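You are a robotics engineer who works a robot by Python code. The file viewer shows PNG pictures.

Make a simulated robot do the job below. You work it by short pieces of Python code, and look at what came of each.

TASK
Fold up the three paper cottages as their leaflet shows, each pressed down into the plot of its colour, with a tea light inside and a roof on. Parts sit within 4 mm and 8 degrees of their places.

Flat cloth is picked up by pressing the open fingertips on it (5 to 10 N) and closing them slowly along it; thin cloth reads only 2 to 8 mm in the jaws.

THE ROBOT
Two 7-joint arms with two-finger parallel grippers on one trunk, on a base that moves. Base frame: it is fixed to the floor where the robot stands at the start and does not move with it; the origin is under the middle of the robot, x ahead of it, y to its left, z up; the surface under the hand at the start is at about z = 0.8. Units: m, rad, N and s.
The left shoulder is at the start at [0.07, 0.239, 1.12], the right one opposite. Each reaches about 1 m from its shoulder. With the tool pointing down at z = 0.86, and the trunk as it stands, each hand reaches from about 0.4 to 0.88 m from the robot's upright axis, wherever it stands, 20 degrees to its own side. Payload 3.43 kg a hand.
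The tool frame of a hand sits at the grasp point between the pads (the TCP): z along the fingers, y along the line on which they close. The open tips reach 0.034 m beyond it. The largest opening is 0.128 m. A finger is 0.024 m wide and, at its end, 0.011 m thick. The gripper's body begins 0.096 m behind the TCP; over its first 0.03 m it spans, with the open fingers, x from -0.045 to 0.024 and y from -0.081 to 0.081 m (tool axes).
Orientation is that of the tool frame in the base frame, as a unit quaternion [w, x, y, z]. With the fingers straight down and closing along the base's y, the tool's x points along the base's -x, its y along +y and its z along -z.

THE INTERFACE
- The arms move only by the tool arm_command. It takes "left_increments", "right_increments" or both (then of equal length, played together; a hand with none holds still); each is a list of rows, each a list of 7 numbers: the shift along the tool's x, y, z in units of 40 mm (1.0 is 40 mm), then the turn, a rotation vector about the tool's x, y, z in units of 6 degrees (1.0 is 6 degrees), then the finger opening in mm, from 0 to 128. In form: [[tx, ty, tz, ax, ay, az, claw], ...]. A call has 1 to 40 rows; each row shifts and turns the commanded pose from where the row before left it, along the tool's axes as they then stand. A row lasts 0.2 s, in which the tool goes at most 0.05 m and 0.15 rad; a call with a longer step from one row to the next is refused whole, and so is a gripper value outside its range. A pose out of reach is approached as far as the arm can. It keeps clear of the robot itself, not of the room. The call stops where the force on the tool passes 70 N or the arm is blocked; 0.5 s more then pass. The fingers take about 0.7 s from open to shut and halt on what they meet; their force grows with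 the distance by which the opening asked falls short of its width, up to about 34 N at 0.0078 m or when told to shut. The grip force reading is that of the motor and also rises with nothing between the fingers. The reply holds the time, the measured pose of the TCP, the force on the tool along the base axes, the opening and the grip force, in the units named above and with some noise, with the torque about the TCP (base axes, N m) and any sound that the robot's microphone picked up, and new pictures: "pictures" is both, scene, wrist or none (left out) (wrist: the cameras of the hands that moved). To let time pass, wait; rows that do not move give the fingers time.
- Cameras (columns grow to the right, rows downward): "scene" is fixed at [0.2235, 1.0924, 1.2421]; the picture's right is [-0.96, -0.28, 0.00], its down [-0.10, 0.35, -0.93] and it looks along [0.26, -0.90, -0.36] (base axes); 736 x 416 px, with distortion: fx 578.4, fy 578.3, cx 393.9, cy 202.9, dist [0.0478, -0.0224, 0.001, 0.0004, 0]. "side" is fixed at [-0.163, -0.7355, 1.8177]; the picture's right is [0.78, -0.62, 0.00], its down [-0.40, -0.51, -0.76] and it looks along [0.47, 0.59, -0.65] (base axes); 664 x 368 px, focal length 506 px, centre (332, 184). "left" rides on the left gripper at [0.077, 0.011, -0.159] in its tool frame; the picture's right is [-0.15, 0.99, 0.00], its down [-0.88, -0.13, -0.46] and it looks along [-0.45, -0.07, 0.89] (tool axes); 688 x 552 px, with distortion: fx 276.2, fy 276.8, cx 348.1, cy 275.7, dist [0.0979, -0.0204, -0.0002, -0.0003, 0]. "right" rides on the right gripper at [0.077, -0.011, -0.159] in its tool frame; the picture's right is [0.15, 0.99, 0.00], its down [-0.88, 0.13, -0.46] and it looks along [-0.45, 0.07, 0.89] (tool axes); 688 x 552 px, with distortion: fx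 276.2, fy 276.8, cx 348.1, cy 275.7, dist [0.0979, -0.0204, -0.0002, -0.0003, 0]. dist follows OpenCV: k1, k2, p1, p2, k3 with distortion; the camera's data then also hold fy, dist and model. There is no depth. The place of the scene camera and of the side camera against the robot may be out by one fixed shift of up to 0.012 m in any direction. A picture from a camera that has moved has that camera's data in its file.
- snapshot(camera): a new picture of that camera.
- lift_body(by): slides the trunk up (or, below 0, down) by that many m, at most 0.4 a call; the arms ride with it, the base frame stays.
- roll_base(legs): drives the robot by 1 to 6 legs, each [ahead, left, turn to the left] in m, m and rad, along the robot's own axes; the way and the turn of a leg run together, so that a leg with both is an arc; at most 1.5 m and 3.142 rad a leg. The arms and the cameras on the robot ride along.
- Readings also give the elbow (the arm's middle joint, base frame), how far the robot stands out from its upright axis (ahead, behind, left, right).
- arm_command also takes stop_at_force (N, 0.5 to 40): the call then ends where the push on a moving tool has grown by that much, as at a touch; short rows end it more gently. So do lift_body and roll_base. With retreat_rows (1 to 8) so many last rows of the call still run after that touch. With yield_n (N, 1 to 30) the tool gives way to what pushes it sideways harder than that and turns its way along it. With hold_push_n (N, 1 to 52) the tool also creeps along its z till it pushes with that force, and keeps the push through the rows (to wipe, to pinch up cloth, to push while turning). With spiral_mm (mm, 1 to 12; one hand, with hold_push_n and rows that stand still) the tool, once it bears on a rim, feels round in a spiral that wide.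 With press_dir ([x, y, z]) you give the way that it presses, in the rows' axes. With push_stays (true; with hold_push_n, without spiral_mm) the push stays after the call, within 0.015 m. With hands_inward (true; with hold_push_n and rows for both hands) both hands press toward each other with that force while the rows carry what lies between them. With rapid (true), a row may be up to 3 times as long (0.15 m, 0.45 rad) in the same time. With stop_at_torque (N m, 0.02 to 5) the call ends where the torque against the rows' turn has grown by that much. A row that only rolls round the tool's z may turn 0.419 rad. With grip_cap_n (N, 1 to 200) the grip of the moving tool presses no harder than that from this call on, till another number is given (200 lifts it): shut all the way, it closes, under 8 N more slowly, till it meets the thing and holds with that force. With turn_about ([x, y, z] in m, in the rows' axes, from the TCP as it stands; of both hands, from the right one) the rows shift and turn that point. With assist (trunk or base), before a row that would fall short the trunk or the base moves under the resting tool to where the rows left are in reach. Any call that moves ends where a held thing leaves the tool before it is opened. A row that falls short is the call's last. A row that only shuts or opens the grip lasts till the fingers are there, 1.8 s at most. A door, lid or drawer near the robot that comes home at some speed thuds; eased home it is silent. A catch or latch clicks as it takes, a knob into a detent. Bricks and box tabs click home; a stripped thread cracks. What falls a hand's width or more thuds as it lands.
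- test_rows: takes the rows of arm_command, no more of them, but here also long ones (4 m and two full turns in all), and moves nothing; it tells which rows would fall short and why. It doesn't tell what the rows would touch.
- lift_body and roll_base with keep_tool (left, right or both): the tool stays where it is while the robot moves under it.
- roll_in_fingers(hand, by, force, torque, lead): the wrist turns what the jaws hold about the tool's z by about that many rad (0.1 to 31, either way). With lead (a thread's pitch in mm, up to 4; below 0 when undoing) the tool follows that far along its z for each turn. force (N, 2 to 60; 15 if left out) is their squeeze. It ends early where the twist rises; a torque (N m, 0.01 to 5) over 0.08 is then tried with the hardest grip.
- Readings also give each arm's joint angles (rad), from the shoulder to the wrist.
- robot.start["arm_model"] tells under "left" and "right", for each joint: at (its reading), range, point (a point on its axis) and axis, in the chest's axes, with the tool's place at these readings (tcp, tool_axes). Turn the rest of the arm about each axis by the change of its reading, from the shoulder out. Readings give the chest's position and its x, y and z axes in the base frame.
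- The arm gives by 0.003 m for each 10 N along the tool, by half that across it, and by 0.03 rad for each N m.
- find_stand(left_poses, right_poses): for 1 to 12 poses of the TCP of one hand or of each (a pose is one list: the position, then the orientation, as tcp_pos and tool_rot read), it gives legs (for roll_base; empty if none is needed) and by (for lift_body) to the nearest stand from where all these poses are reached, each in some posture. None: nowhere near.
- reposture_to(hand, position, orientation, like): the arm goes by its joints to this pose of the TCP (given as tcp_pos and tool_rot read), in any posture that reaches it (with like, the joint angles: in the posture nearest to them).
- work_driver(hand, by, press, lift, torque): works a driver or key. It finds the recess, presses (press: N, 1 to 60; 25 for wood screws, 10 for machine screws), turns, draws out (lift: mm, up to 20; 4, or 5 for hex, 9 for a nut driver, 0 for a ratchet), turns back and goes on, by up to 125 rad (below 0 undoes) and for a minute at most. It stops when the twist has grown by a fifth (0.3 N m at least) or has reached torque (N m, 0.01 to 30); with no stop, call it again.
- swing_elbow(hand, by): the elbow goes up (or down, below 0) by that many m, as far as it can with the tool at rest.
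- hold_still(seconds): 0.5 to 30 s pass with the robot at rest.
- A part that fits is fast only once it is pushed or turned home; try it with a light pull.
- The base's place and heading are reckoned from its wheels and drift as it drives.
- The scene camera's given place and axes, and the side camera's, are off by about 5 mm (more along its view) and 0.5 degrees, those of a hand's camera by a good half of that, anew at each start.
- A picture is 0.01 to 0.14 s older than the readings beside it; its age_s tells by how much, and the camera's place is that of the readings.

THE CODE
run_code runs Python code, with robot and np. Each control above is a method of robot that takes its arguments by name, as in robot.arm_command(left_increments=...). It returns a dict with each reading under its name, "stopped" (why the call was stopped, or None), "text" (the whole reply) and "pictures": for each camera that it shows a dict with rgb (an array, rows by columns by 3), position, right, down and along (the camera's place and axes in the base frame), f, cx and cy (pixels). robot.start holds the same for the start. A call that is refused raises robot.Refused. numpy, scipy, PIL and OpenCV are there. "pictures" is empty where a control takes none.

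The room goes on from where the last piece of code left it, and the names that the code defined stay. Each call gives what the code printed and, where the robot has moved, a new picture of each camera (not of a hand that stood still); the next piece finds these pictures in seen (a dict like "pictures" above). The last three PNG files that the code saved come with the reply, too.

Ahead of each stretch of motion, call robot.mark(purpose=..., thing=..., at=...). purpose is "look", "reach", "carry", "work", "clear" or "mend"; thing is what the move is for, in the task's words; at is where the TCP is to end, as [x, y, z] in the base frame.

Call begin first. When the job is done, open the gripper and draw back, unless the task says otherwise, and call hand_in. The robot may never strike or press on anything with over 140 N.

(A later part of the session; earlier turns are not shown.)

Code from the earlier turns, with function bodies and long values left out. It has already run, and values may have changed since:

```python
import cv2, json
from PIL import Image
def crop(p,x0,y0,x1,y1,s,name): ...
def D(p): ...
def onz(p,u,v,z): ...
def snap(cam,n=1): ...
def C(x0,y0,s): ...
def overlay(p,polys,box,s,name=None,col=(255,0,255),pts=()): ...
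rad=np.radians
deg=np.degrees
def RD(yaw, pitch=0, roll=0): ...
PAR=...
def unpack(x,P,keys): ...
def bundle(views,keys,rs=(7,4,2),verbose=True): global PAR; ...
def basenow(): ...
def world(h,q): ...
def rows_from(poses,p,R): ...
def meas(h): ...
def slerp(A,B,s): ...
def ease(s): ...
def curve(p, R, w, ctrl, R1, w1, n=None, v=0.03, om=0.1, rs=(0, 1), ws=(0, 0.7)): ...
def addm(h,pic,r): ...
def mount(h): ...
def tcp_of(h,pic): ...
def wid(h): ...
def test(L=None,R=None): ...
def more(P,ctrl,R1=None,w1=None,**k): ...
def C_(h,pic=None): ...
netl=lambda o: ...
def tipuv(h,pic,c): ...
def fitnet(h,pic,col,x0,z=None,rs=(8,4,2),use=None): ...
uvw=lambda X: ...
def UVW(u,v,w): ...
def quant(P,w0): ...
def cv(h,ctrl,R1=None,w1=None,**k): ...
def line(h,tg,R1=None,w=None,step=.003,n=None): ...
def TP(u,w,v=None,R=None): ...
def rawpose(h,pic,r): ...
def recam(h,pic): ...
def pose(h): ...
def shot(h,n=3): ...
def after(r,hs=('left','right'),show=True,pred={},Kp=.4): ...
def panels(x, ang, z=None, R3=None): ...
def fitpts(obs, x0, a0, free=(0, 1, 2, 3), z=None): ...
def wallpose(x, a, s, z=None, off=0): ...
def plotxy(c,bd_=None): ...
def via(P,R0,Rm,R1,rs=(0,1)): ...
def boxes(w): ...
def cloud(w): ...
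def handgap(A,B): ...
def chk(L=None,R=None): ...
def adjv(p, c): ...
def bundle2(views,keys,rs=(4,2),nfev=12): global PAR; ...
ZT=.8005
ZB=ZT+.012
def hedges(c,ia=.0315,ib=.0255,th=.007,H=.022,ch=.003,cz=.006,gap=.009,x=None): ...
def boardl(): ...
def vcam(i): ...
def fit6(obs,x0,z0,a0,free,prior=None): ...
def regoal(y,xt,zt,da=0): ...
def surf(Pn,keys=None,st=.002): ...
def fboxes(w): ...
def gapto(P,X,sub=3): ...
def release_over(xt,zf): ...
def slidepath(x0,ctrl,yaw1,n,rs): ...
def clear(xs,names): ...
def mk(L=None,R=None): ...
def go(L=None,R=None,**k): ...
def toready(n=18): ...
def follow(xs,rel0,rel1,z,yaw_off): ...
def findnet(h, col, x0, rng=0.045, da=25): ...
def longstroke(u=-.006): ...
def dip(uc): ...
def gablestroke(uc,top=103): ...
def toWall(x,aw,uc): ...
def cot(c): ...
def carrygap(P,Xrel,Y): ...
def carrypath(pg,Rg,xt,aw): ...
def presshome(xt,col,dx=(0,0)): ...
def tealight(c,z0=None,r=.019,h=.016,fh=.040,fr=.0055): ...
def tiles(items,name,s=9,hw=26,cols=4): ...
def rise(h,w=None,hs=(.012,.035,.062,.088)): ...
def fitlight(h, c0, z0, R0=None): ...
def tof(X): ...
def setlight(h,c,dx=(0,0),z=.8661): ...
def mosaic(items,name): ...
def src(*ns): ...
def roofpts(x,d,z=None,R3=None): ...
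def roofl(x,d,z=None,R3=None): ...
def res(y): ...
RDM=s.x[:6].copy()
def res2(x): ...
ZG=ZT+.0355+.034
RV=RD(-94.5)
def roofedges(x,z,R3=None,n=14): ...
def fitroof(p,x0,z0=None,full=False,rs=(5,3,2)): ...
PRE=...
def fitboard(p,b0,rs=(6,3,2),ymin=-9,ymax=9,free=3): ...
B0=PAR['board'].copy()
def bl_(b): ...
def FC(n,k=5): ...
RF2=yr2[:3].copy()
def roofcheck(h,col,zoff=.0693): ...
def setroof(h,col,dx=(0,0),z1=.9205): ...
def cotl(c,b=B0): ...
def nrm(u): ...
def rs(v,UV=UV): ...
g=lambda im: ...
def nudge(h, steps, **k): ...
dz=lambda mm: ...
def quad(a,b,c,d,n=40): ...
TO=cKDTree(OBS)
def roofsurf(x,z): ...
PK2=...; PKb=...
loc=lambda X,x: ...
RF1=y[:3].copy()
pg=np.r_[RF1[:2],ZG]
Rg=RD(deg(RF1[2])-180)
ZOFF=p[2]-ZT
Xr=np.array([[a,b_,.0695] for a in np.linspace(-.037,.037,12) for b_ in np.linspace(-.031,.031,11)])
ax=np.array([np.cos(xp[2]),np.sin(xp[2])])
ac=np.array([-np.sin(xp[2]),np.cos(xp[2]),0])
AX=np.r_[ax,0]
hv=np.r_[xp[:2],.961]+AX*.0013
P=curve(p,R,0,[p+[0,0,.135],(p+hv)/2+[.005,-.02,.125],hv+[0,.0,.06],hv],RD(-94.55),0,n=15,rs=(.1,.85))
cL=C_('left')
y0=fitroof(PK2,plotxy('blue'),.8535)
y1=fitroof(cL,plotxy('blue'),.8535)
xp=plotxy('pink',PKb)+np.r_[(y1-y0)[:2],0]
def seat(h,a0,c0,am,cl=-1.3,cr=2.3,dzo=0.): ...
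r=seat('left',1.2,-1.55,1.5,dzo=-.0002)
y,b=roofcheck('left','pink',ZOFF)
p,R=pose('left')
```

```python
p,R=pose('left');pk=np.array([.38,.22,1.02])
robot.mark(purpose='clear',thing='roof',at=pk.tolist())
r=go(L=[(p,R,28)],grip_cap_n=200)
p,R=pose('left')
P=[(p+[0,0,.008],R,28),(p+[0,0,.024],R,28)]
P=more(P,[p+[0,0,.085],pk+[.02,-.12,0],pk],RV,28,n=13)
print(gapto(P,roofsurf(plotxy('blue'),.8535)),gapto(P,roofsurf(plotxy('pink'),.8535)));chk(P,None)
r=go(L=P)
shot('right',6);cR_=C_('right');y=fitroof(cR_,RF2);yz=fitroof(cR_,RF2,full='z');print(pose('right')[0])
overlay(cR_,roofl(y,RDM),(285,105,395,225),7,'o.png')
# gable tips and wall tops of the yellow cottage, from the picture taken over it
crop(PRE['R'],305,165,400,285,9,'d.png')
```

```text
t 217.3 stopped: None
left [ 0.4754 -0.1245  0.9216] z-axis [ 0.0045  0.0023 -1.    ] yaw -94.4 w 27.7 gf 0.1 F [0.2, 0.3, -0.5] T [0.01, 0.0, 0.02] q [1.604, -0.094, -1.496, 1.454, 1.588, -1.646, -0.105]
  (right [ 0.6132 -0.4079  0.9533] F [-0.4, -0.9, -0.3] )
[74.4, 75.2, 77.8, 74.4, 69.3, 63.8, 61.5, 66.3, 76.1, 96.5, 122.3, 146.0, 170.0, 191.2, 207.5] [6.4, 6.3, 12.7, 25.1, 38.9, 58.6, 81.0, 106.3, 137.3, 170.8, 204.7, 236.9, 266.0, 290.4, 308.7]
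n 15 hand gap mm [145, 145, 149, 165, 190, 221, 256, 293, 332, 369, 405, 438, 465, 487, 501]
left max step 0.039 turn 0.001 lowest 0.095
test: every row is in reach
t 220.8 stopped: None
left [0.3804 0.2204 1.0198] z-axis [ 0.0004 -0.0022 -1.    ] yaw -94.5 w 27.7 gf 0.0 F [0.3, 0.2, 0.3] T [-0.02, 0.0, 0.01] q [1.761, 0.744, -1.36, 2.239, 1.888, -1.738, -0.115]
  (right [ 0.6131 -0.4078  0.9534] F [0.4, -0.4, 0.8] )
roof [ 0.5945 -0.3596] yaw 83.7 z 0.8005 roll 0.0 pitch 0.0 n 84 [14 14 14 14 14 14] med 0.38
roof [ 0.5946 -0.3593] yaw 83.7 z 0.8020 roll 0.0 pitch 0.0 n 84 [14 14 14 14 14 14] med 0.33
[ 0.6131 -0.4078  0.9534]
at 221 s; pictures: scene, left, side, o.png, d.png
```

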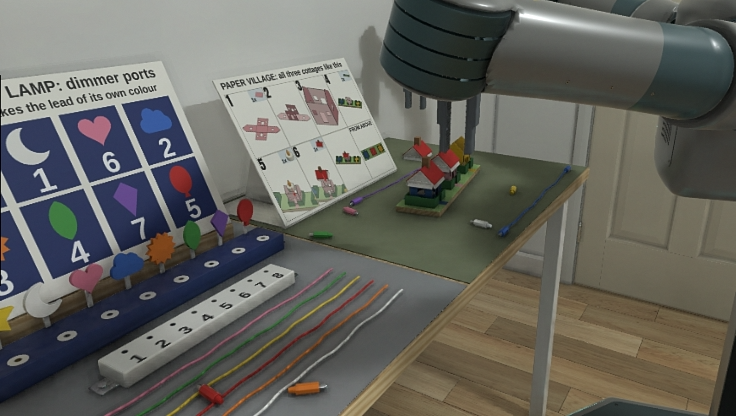

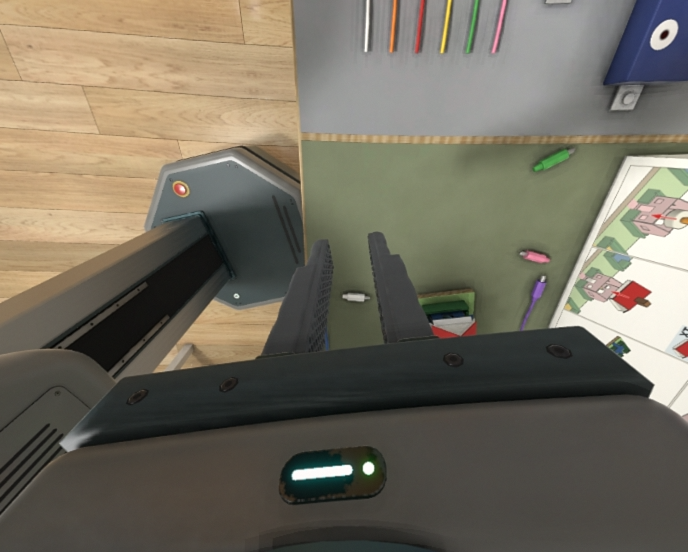

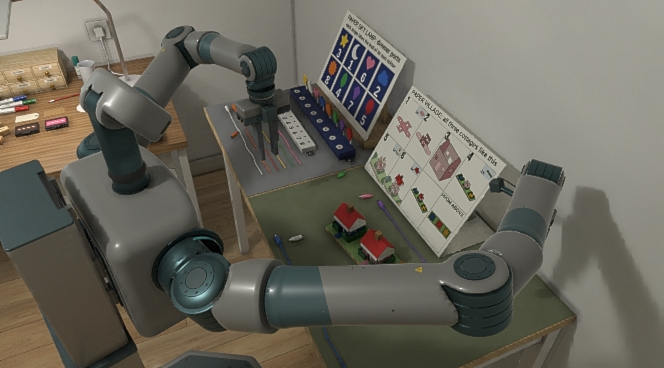

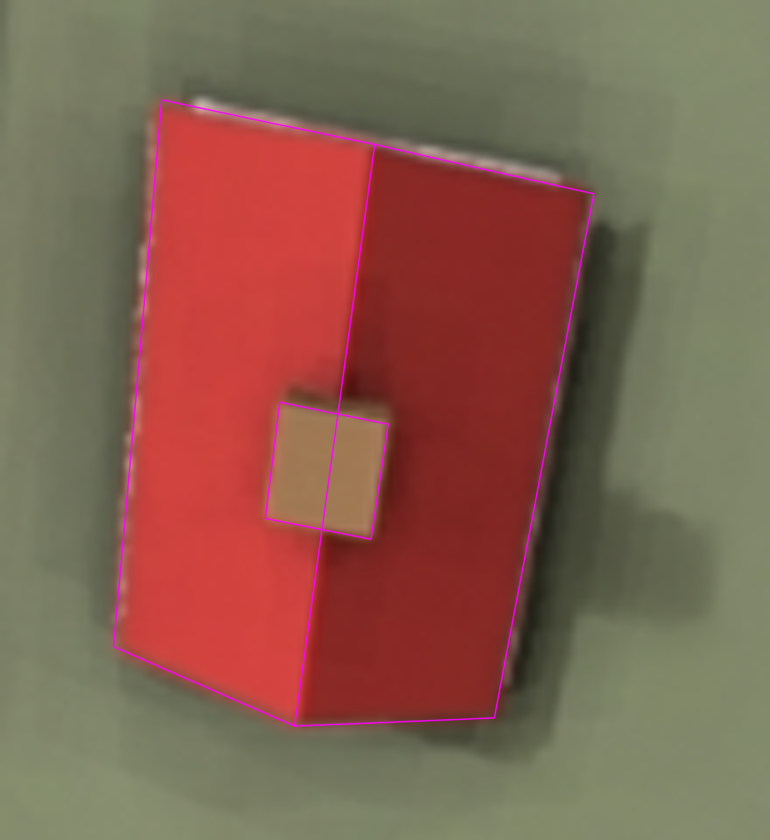

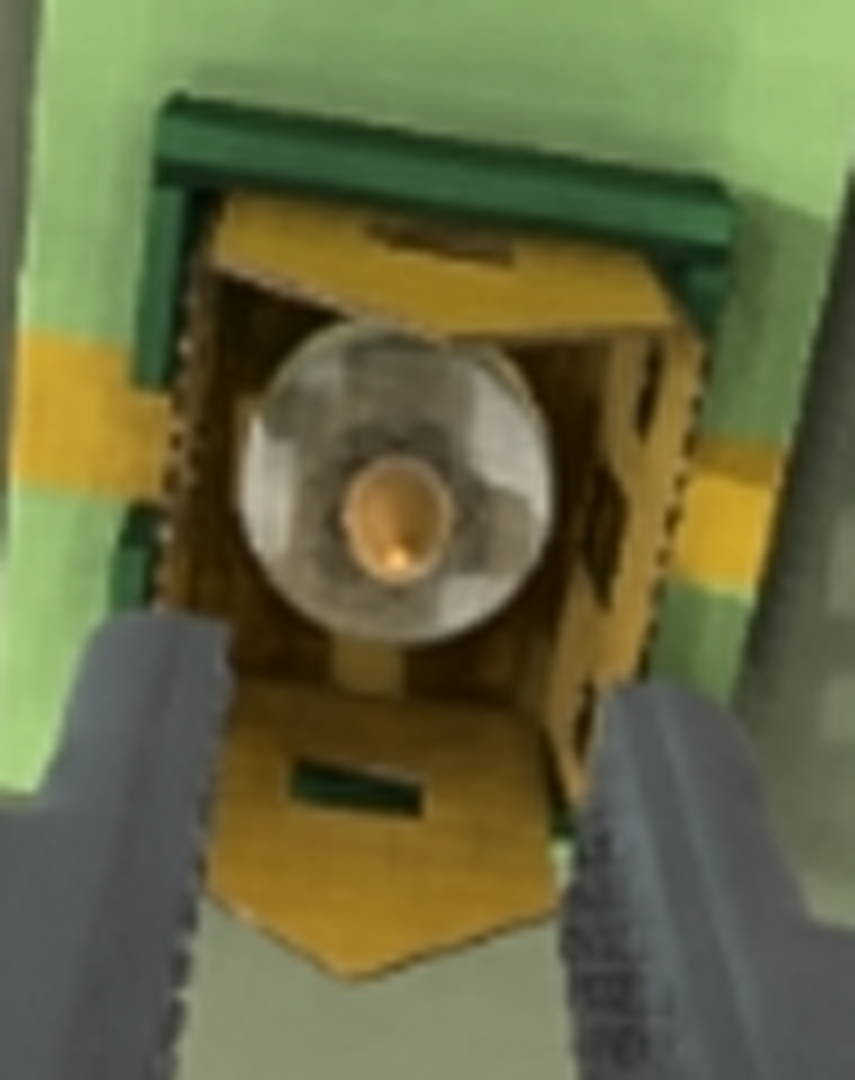

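```python
f=C(305,165,9);bY,_=fitboard(PRE['R'],B0,rs=(4,2));xY=plotxy('yellow',bY)
for nm,u,z in(('G-',(445,341),.073),('G+',(351,981),.073),('W-',(186,345),.052),('W-',(160,595),.052),('W+',(699,355),.052),('W+',(645,665),.052),('hedge',(178,95),-.001),('hedge',(718,178),-.001),('flame',(397,520),.026)): print(nm,loc(onz(PRE['R'],*f(*u),ZB+.001+z),xY))
RF2=y[:3].copy();pg=np.r_[RF2[:2],ZG];Rg=RD(deg(RF2[2])-180)
P=cv('right',[pg+[0,0,.06],pg],Rg,23,n=8,ws=(.6,1))+[(pg,Rg,0)]
print(gapto(P[:-1],roofsurf(RF2,ZT)));chk(None,P)
robot.mark(purpose='reach',thing='roof',at=pg.tolist())
r=go(R=P,grip_cap_n=20)
cR_=C_('right');y=fitroof(cR_,RF2);p,R=pose('right');print('in hand',(np.r_[y[:2],ZT]-p)@R,'raw z',r['right_tcp_pos'][2]);ZOFF=(p[2]+r['right_tcp_pos'][2])/2-ZT
overlay(cR_,roofl(y,RDM),(275,150,425,300),6,'o.png');
```

```text
board [ 0.4773 -0.1266] yaw -94.55 n [ 0 34  1 34] med 0.42 [0.52, -0.0, 0.4]
G- [-30.9  -0.7]
G+ [34.1 -0.2]
W- [-22.4 -24.7]
W- [  3.2 -24.7]
W+ [-28.7  25.5]
W+ [ 3.4 26.5]
hedge [-37.7 -30.9]
hedge [-37.8  31.8]
flame [-0.7 -0.4]
[67.2, 58.5, 47.3, 33.8, 19.0, 6.5, 5.2, 4.7]
n 9 hand gap mm [495, 485, 474, 465, 460, 459, 459, 460, 460]
right max step 0.017 turn 0.005 lowest 0.035
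test: every row is in reach
t 223.9 stopped: None
  (left [0.3807 0.2207 1.0197] F [-0.1, -0.2, 0.8] )
right [ 0.5946 -0.3596  0.87  ] z-axis [-0.0015  0.0012 -1.    ] yaw -96.2 w 12.9 gf 19.8 F [-0.1, -0.5, 0.3] T [0.01, -0.01, 0.05] q [1.831, 0.888, -2.016, 1.504, -1.388, 1.342, -0.899]
roof [ 0.5942 -0.3588] yaw 84.1 z 0.8005 roll 0.0 pitch 0.0 n 55 [14 11  1  6  9 14] med 0.25
in hand [ 0.0006 -0.0003  0.0695] raw z 0.871
at 224 s; pictures: scene, right, side, o.png
```

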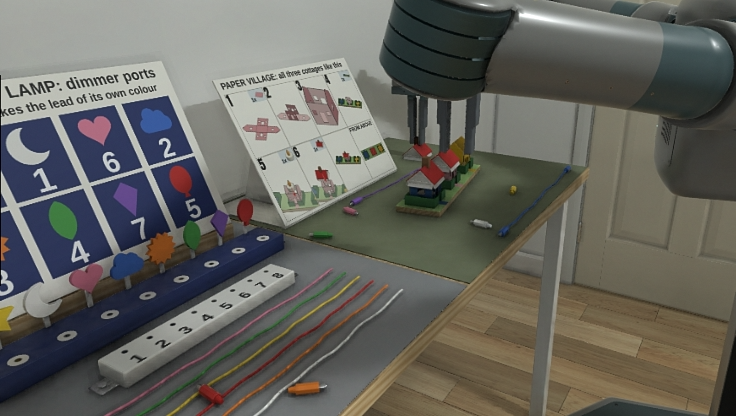

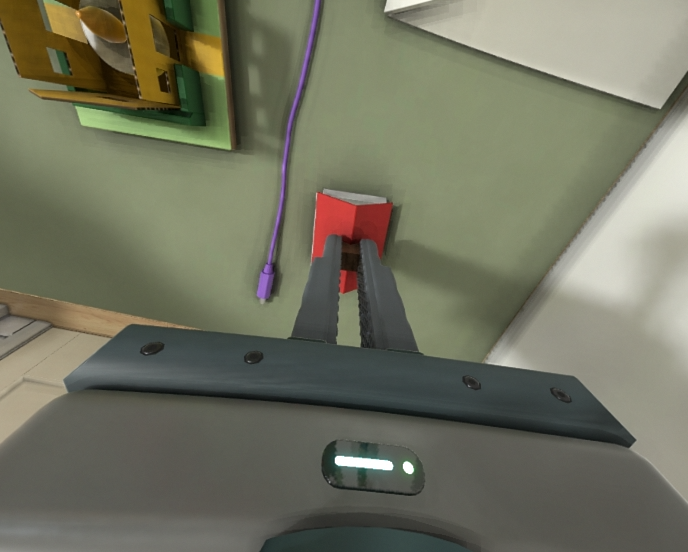

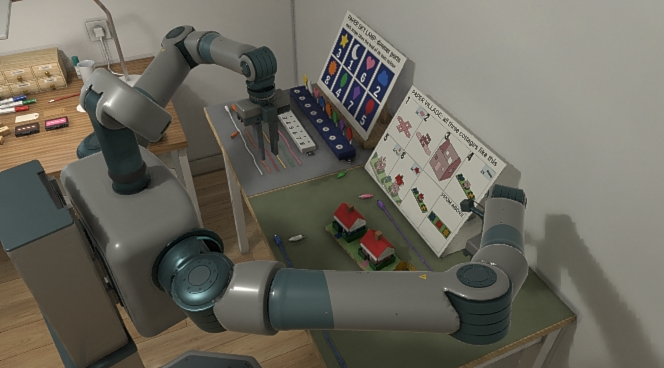

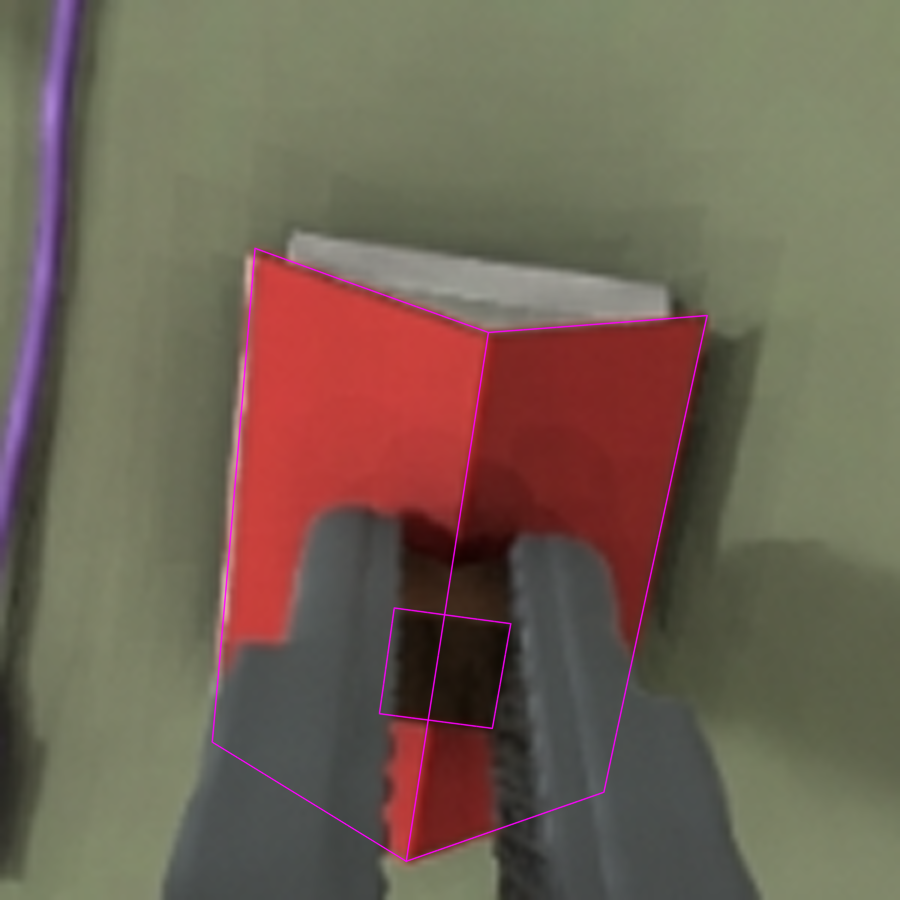

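```python
xy_=plotxy('yellow')+[.0006,.0002,0];hv=np.r_[xy_[:2],.9615]+AX*.0022-ac*.001
P=curve(p,R,0,[p+[0,0,.10],(p+hv)/2+[0,0,.085],hv+[.002,0,.04],hv],RD(-94.7),0,n=12)
print(carrygap(P,Xr,cot('yellow')),[int(TO.query(cloud(w)@Rr.T+q)[0].min()*1000) for q,Rr,w in P]);chk(None,P)
if min(carrygap(P,Xr,cot('yellow'))[:-2])>=15:
    robot.mark(purpose='carry',thing='roof',at=np.r_[xy_[:2],.9235].tolist())
    r=go(R=P)
    y,b=roofcheck('right','yellow',ZOFF)
    cR_=C_('right');y1=fitroof(cR_,plotxy('pink'),.8535);print('pink roof - plot',loc(np.r_[y1[:2],0],plotxy('pink',b)),'held roof',loc(np.r_[y[:2],0],plotxy('yellow',b)))
    overlay(cR_,hedges('yellow',.031,.025,.006,.02,x=plotxy('yellow',b))[2:]+bl_(b),(285,155,415,305),7,'o.png');
```

```text
[92, 89, 82, 70, 58, 50, 45, 36, 32, 26, 15, 5] [89, 97, 104, 106, 112, 123, 137, 151, 163, 172, 175, 172]
n 12 hand gap mm [459, 455, 446, 434, 417, 396, 375, 354, 335, 320, 312, 311]
right max step 0.028 turn 0.003 lowest 0.046
test: every row is in reach
t 226.8 stopped: None
  (left [0.3811 0.2211 1.0197] F [-0.5, -0.1, -0.3] )
right [ 0.4648 -0.2446  0.9615] z-axis [-0.0003 -0.0024 -1.    ] yaw -94.7 w 12.9 gf 19.5 F [0.8, 0.5, -0.3] T [0.0, -0.03, 0.0] q [2.068, 0.915, -1.99, 2.037, -1.316, 1.433, -0.44]
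roof [ 0.465  -0.2441] yaw -94.3 z 0.8915 roll 0.0 pitch 0.0 n 55 [ 5  9 14 14 11  2] med 0.14
board [ 0.4751 -0.1222] yaw -94.33 n [ 0 34  1 30] med 0.42 [0.39, -0.0, 0.48]
roof - plot (hand camera) [-0.0011 -0.0023  0.0008] plot by camera - model [0.0008 0.0012 0.004 ]
roof [ 0.4761 -0.1236] yaw -94.5 z 0.8535 roll 0.0 pitch 0.0 n 55 [14 14  0  0 13 14] med 0.13
pink roof - plot [1.3 1.1] held roof [ 2.4 -0.9]
at 227 s; pictures: scene, right, side, d.png, o.png
```

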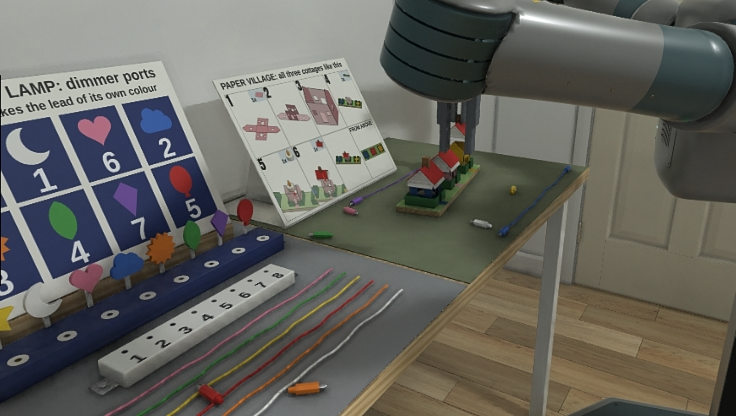

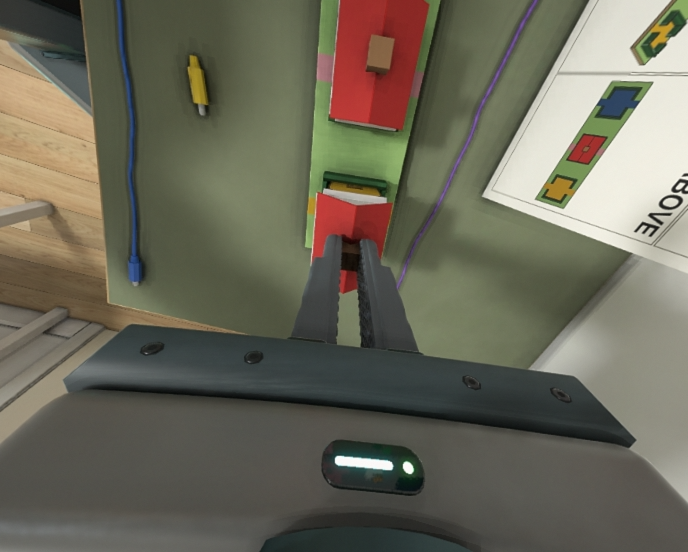

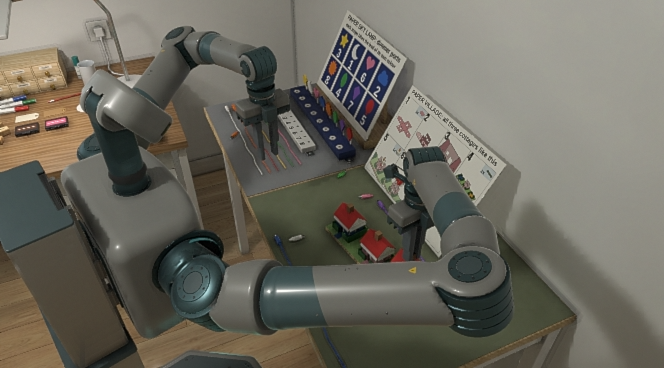

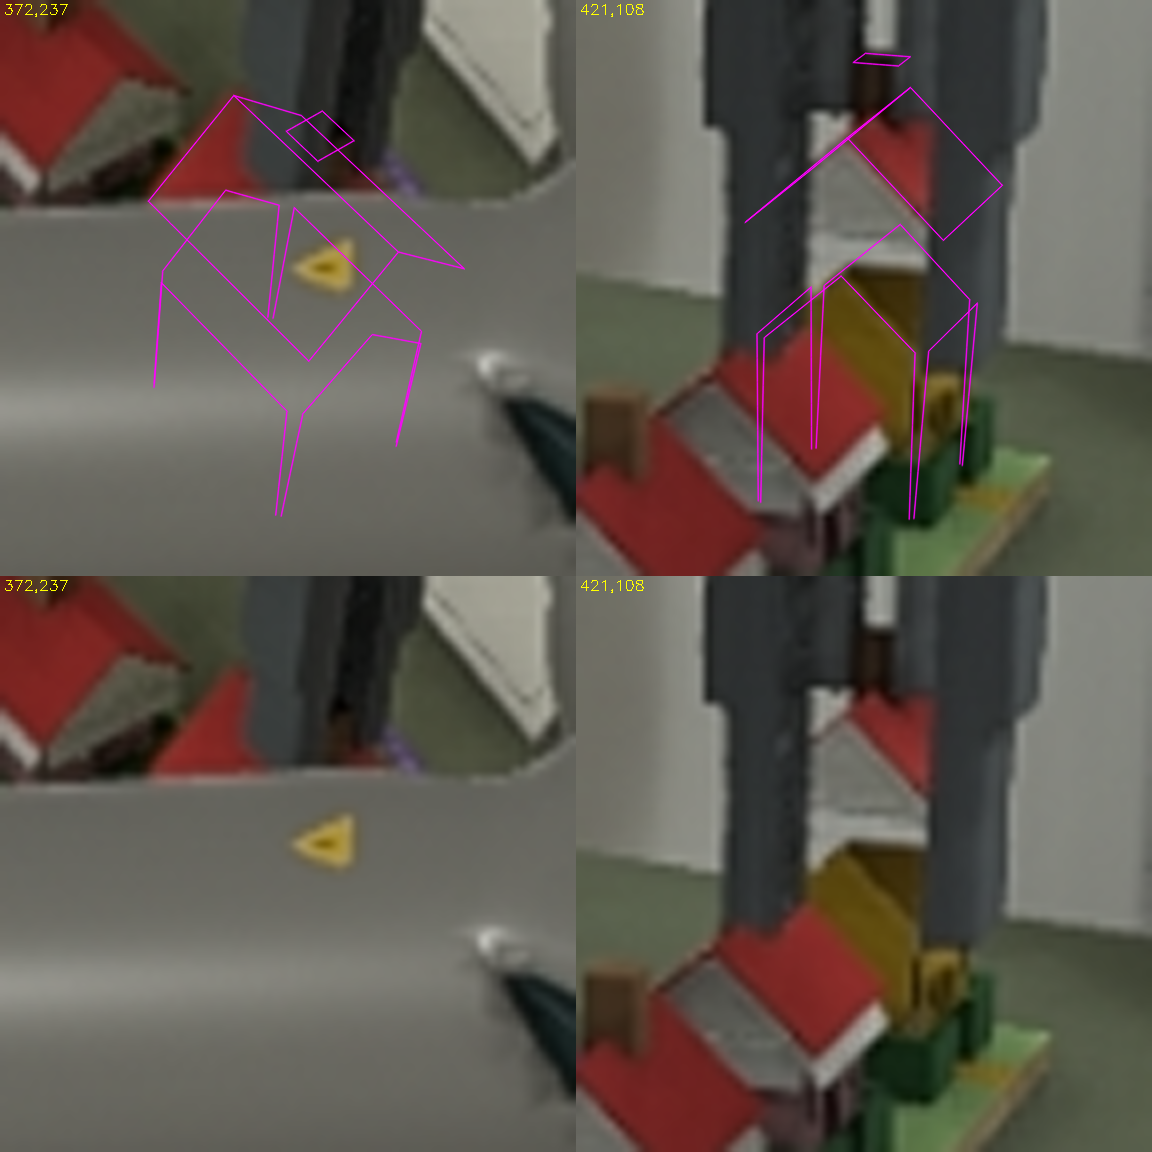

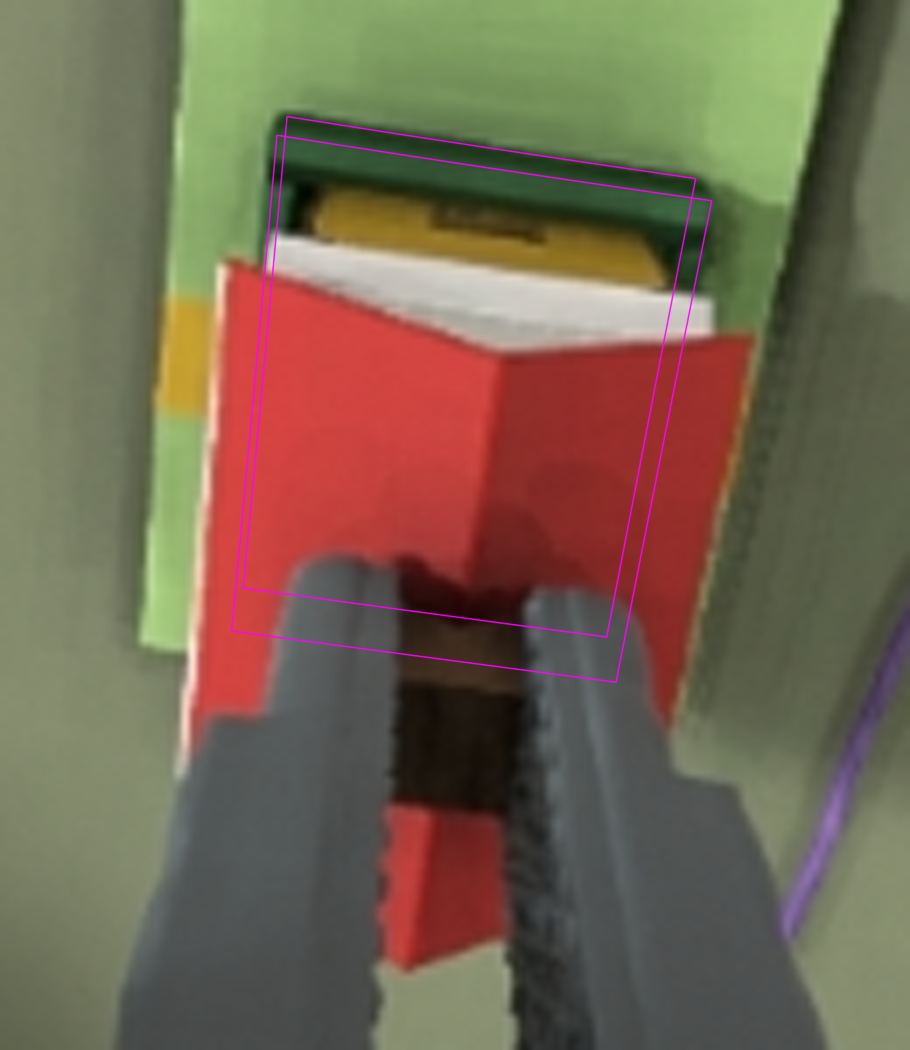

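```python
print(r['right_tcp_pos'])
r=seat('right',2.3,-0.9,1.8,cl=-1.6,cr=2.1,dzo=.0005)
y,b=roofcheck('right','yellow',ZOFF)
p,R=pose('right');y6=fitroof(C_('right'),np.r_[p[:2],xp[2]],p[2]-ZOFF,full=True);print(r['right_tcp_pos'],'base over board',p[2]-ZOFF-ZB)
```

```text
[0.4657, -0.2441, 0.9623]
t 230.0 stopped: None
  (left [0.3812 0.2214 1.0196] F [0.1, -0.6, -1.1] )
right [ 0.4656 -0.241   0.9236] z-axis [ 0.0068 -0.002  -1.    ] yaw -94.8 w 12.9 gf 20.5 F [-0.2, -0.6, 2.2] T [0.02, -0.01, 0.01] q [1.998, 0.916, -2.004, 2.058, -1.393, 1.375, -0.412]
mean None
roof [ 0.4662 -0.2405] yaw -94.3 z 0.8536 roll 0.0 pitch 0.0 n 55 [ 5  9 14 14 11  2] med 0.14
board [ 0.475  -0.1217] yaw -94.54 n [ 0 32  3 35] med 0.45 [0.73, -0.0, 0.35]
roof - plot (hand camera) [0.0007 0.0009 0.0033] plot by camera - model [0.0002 0.0017 0.0002]
roof [ 0.4662 -0.2408] yaw -94.4 z 0.8533 roll 0.0 pitch -0.4 n 56 [ 6  9 14 14 11  2] med 0.13
[0.4663, -0.2414, 0.9247] base over board 0.04112376602604417
at 231 s; pictures: scene, right, side, d.png, o.png
```

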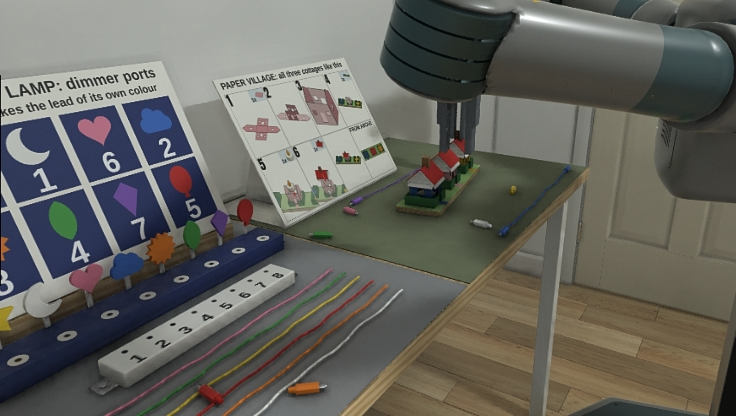

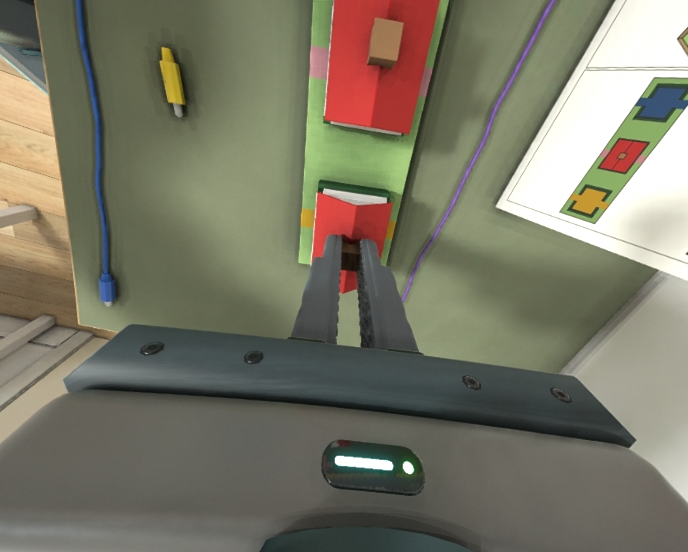

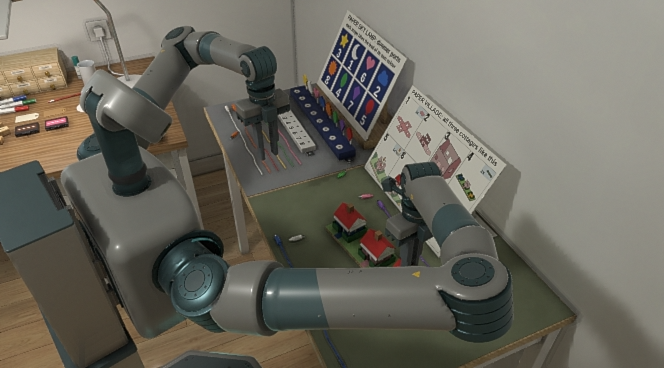

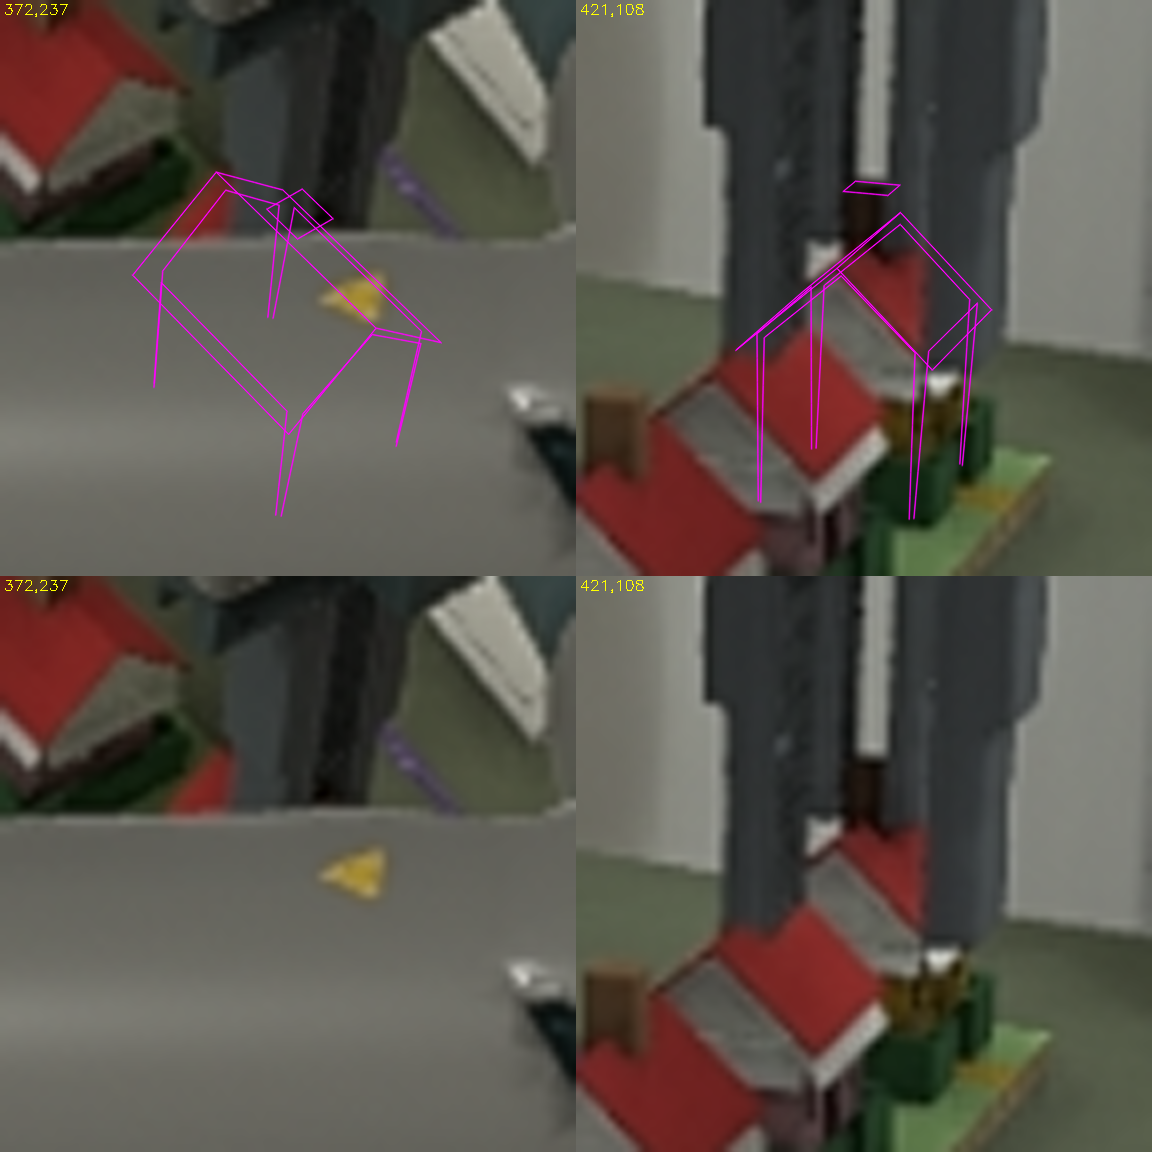

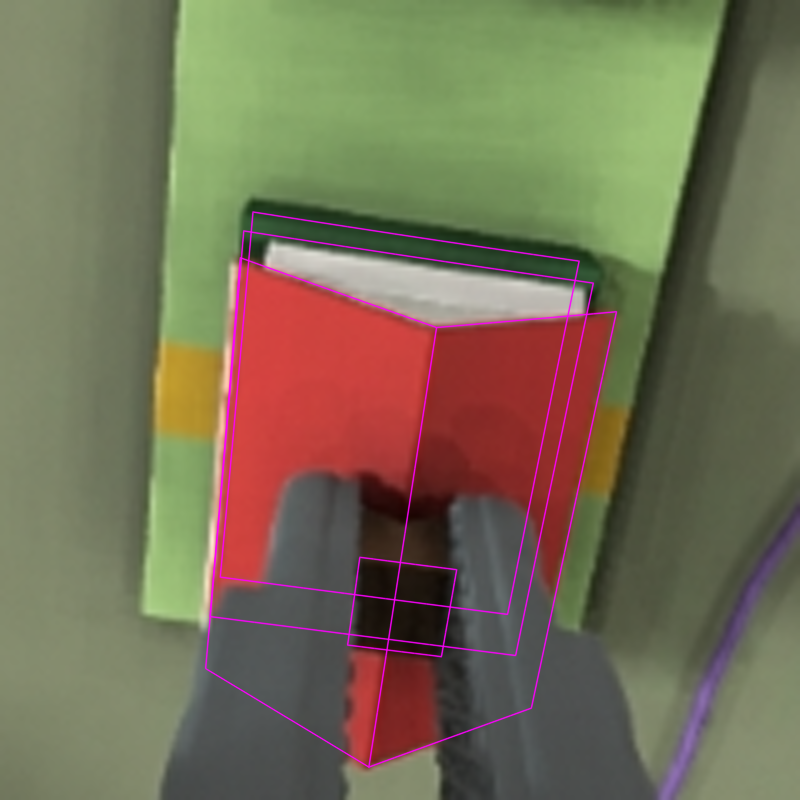

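```python
p,R=pose('right');pk=np.array([.36,-.23,1.05])
robot.mark(purpose='clear',thing='roof',at=pk.tolist())
r=go(R=[(p,R,28)],grip_cap_n=200)
p,R=pose('right')
P=[(p+[0,0,.008],R,28),(p+[0,0,.024],R,28)]
P=more(P,[p+[0,0,.085],pk],RV,28,n=7)
print(gapto(P,roofsurf(plotxy('yellow'),.8535)));chk(None,P)
r=go(R=P)
shot('right',8);cR_=C_('right');b,_=fitboard(cR_,PAR['board'],rs=(5,3,2))
pol=[]
for c in('yellow','pink','blue'):
    try:
        y=fitroof(cR_,plotxy(c,b),ZB+.0408,rs=(3,2));print(c,loc(np.r_[y[:2],0],plotxy(c,b)))
    except Exception as e: print(c,'not in view')
    pol+=roofl(plotxy(c,b),RDM,ZB+.0408)
overlay(cR_,pol,(380,0,560,270),4,'o.png')
pD,pS=FC('side',10),FC('scene',10)
a_=overlay(pD,pol,(320,190,450,320),6);b_=overlay(pS,pol,(390,120,490,224),7.5)
Image.fromarray(np.hstack([a_,b_])).save('d.png')
```

```text
t 231.1 stopped: None
  (left [0.3813 0.2216 1.0195] F [0.1, 0.0, 0.6] )
right [ 0.4655 -0.2416  0.9229] z-axis [ 0.0061 -0.0019 -1.    ] yaw -94.8 w 28.2 gf 0.1 F [0.0, 0.4, 0.3] T [-0.01, -0.01, -0.06] q [1.995, 0.918, -2.005, 2.059, -1.396, 1.374, -0.414]
[6.9, 6.9, 14.0, 28.2, 49.1, 69.8, 90.3, 110.2, 125.8]
n 9 hand gap mm [311, 309, 308, 306, 304, 303, 303, 302, 302]
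right max step 0.030 turn 0.002 lowest 0.096
test: every row is in reach
t 233.7 stopped: None
  (left [0.3814 0.2217 1.0194] F [-0.6, 0.0, 0.0] )
right [ 0.3607 -0.2297  1.0502] z-axis [-0.0022  0.0007 -1.    ] yaw -94.4 w 28.2 gf 0.0 F [0.1, -0.6, 0.6] T [0.03, 0.03, 0.0] q [2.281, 0.99, -1.892, 2.267, -1.096, 1.553, -0.279]
board [ 0.4749 -0.1226] yaw -94.62 n [ 0 44  7 21] med 0.09 [-0.05, -0.0, -0.09]
roof [ 0.4661 -0.2418] yaw -94.5 z 0.8533 roll 0.0 pitch 0.0 n 84 [14 14 14 14 14 14] med 0.18
yellow [-0.4  0.8]
roof [ 0.4761 -0.1234] yaw -94.2 z 0.8533 roll 0.0 pitch 0.0 n 84 [14 14 14 14 14 14] med 0.27
pink [0.8 1.2]
numpy/_core/fromnumeric.py:3860: RuntimeWarning: Mean of empty slice.
  return _methods._mean(a, axis=axis, dtype=dtype,
numpy/_core/_methods.py:144: RuntimeWarning: invalid value encountered in scalar divide
  ret = ret.dtype.type(ret / rcount)
roof [ 0.4846 -0.0029] yaw -94.6 z 0.8533 roll 0.0 pitch 0.0 n 0 [0 0 0 0 0 0] med nan
blue [0. 0.]
at 234 s; pictures: scene, right, side, o.png, d.png
```

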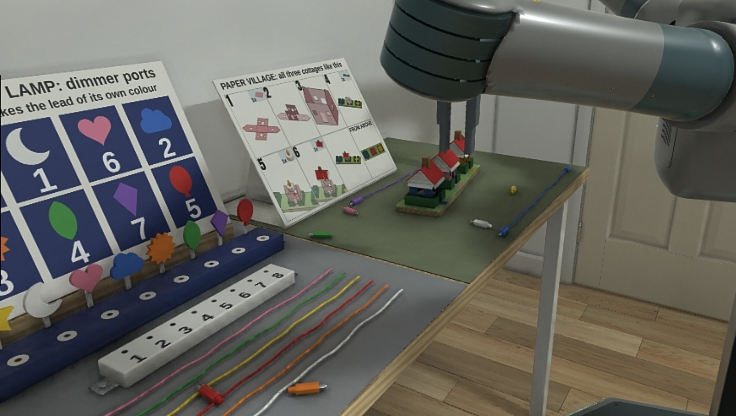

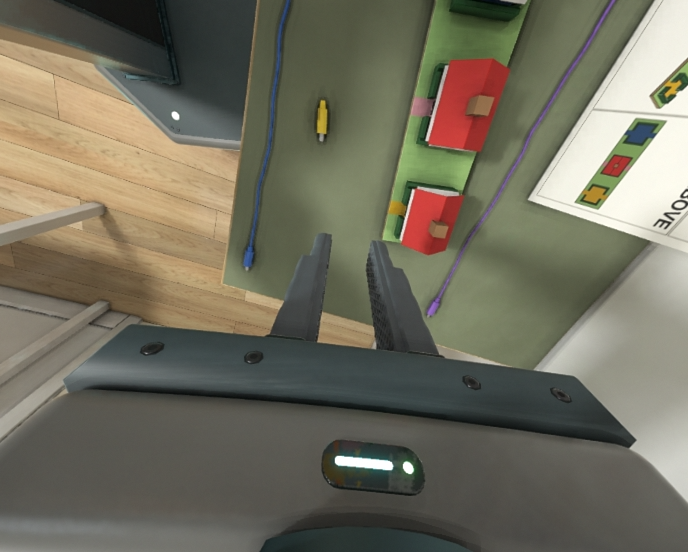

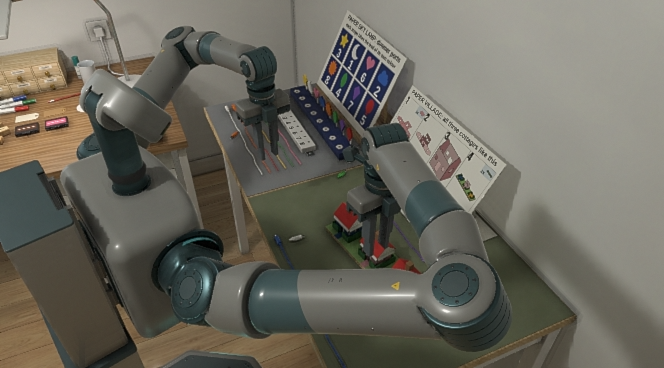

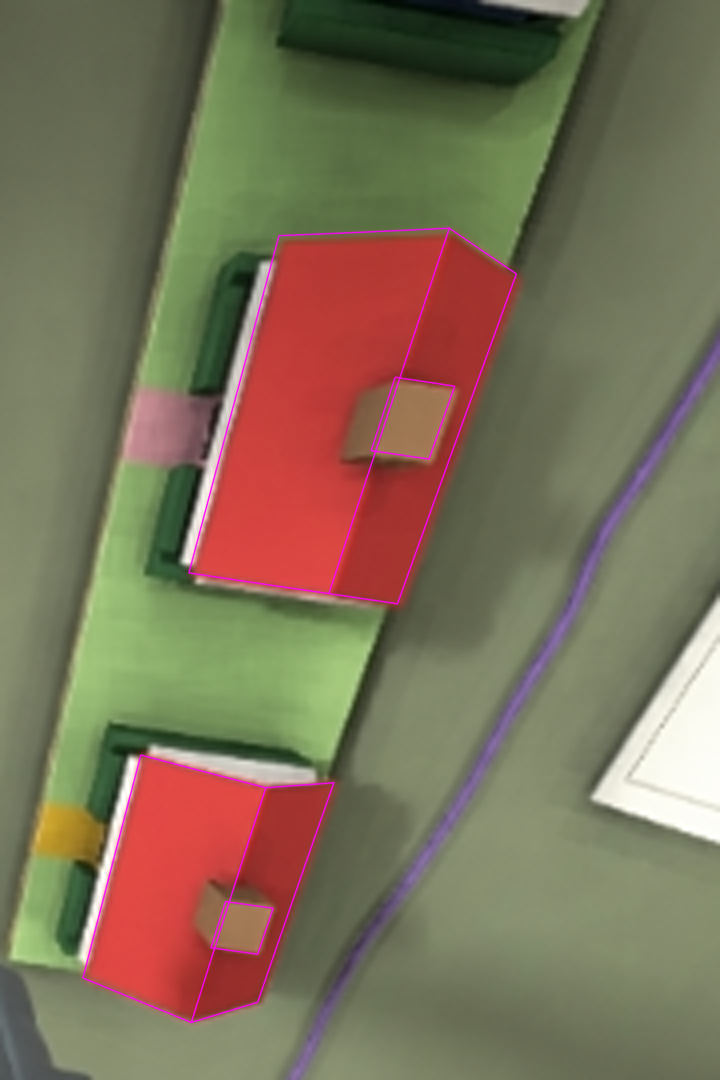

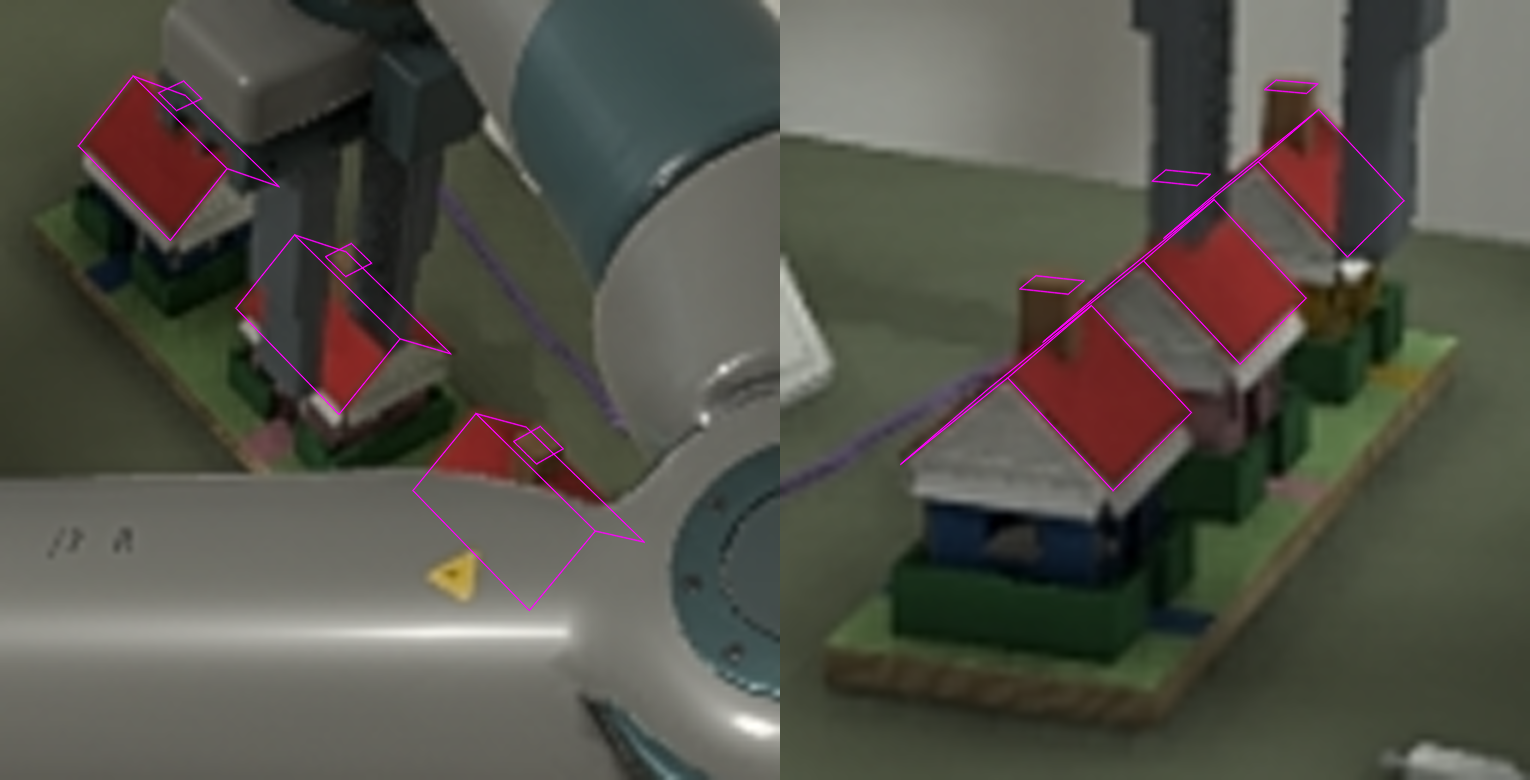

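```python
a0=cR_['rgb'].astype(float)
rr=robot.hold_still(seconds=2)
a1=snap('right',8)['rgb'].astype(float);print('change in the hand picture',np.abs(a1-a0)[40:260,390:520].mean())
print([l for l in rr['text'].split('\n') if 'sound' in l or 'width' in l])
s0=robot.start['pictures'];s1=snap('scene',6)['rgb'];d1=snap('side',6)['rgb']
up=lambda im:cv2.resize(im,None,fx=1.6,fy=1.6,interpolation=cv2.INTER_CUBIC)
Image.fromarray(np.vstack([up(s0['scene']['rgb']),up(s1)])).save('o.png')
Image.fromarray(np.vstack([up(s0['side']['rgb']),up(d1)])).save('d.png')
```

```text
change in the hand picture 2.7267016317016317
['left_width: 0.0277', 'right_width: 0.0282']
at 236 s; pictures: scene, side, o.png, d.png
```

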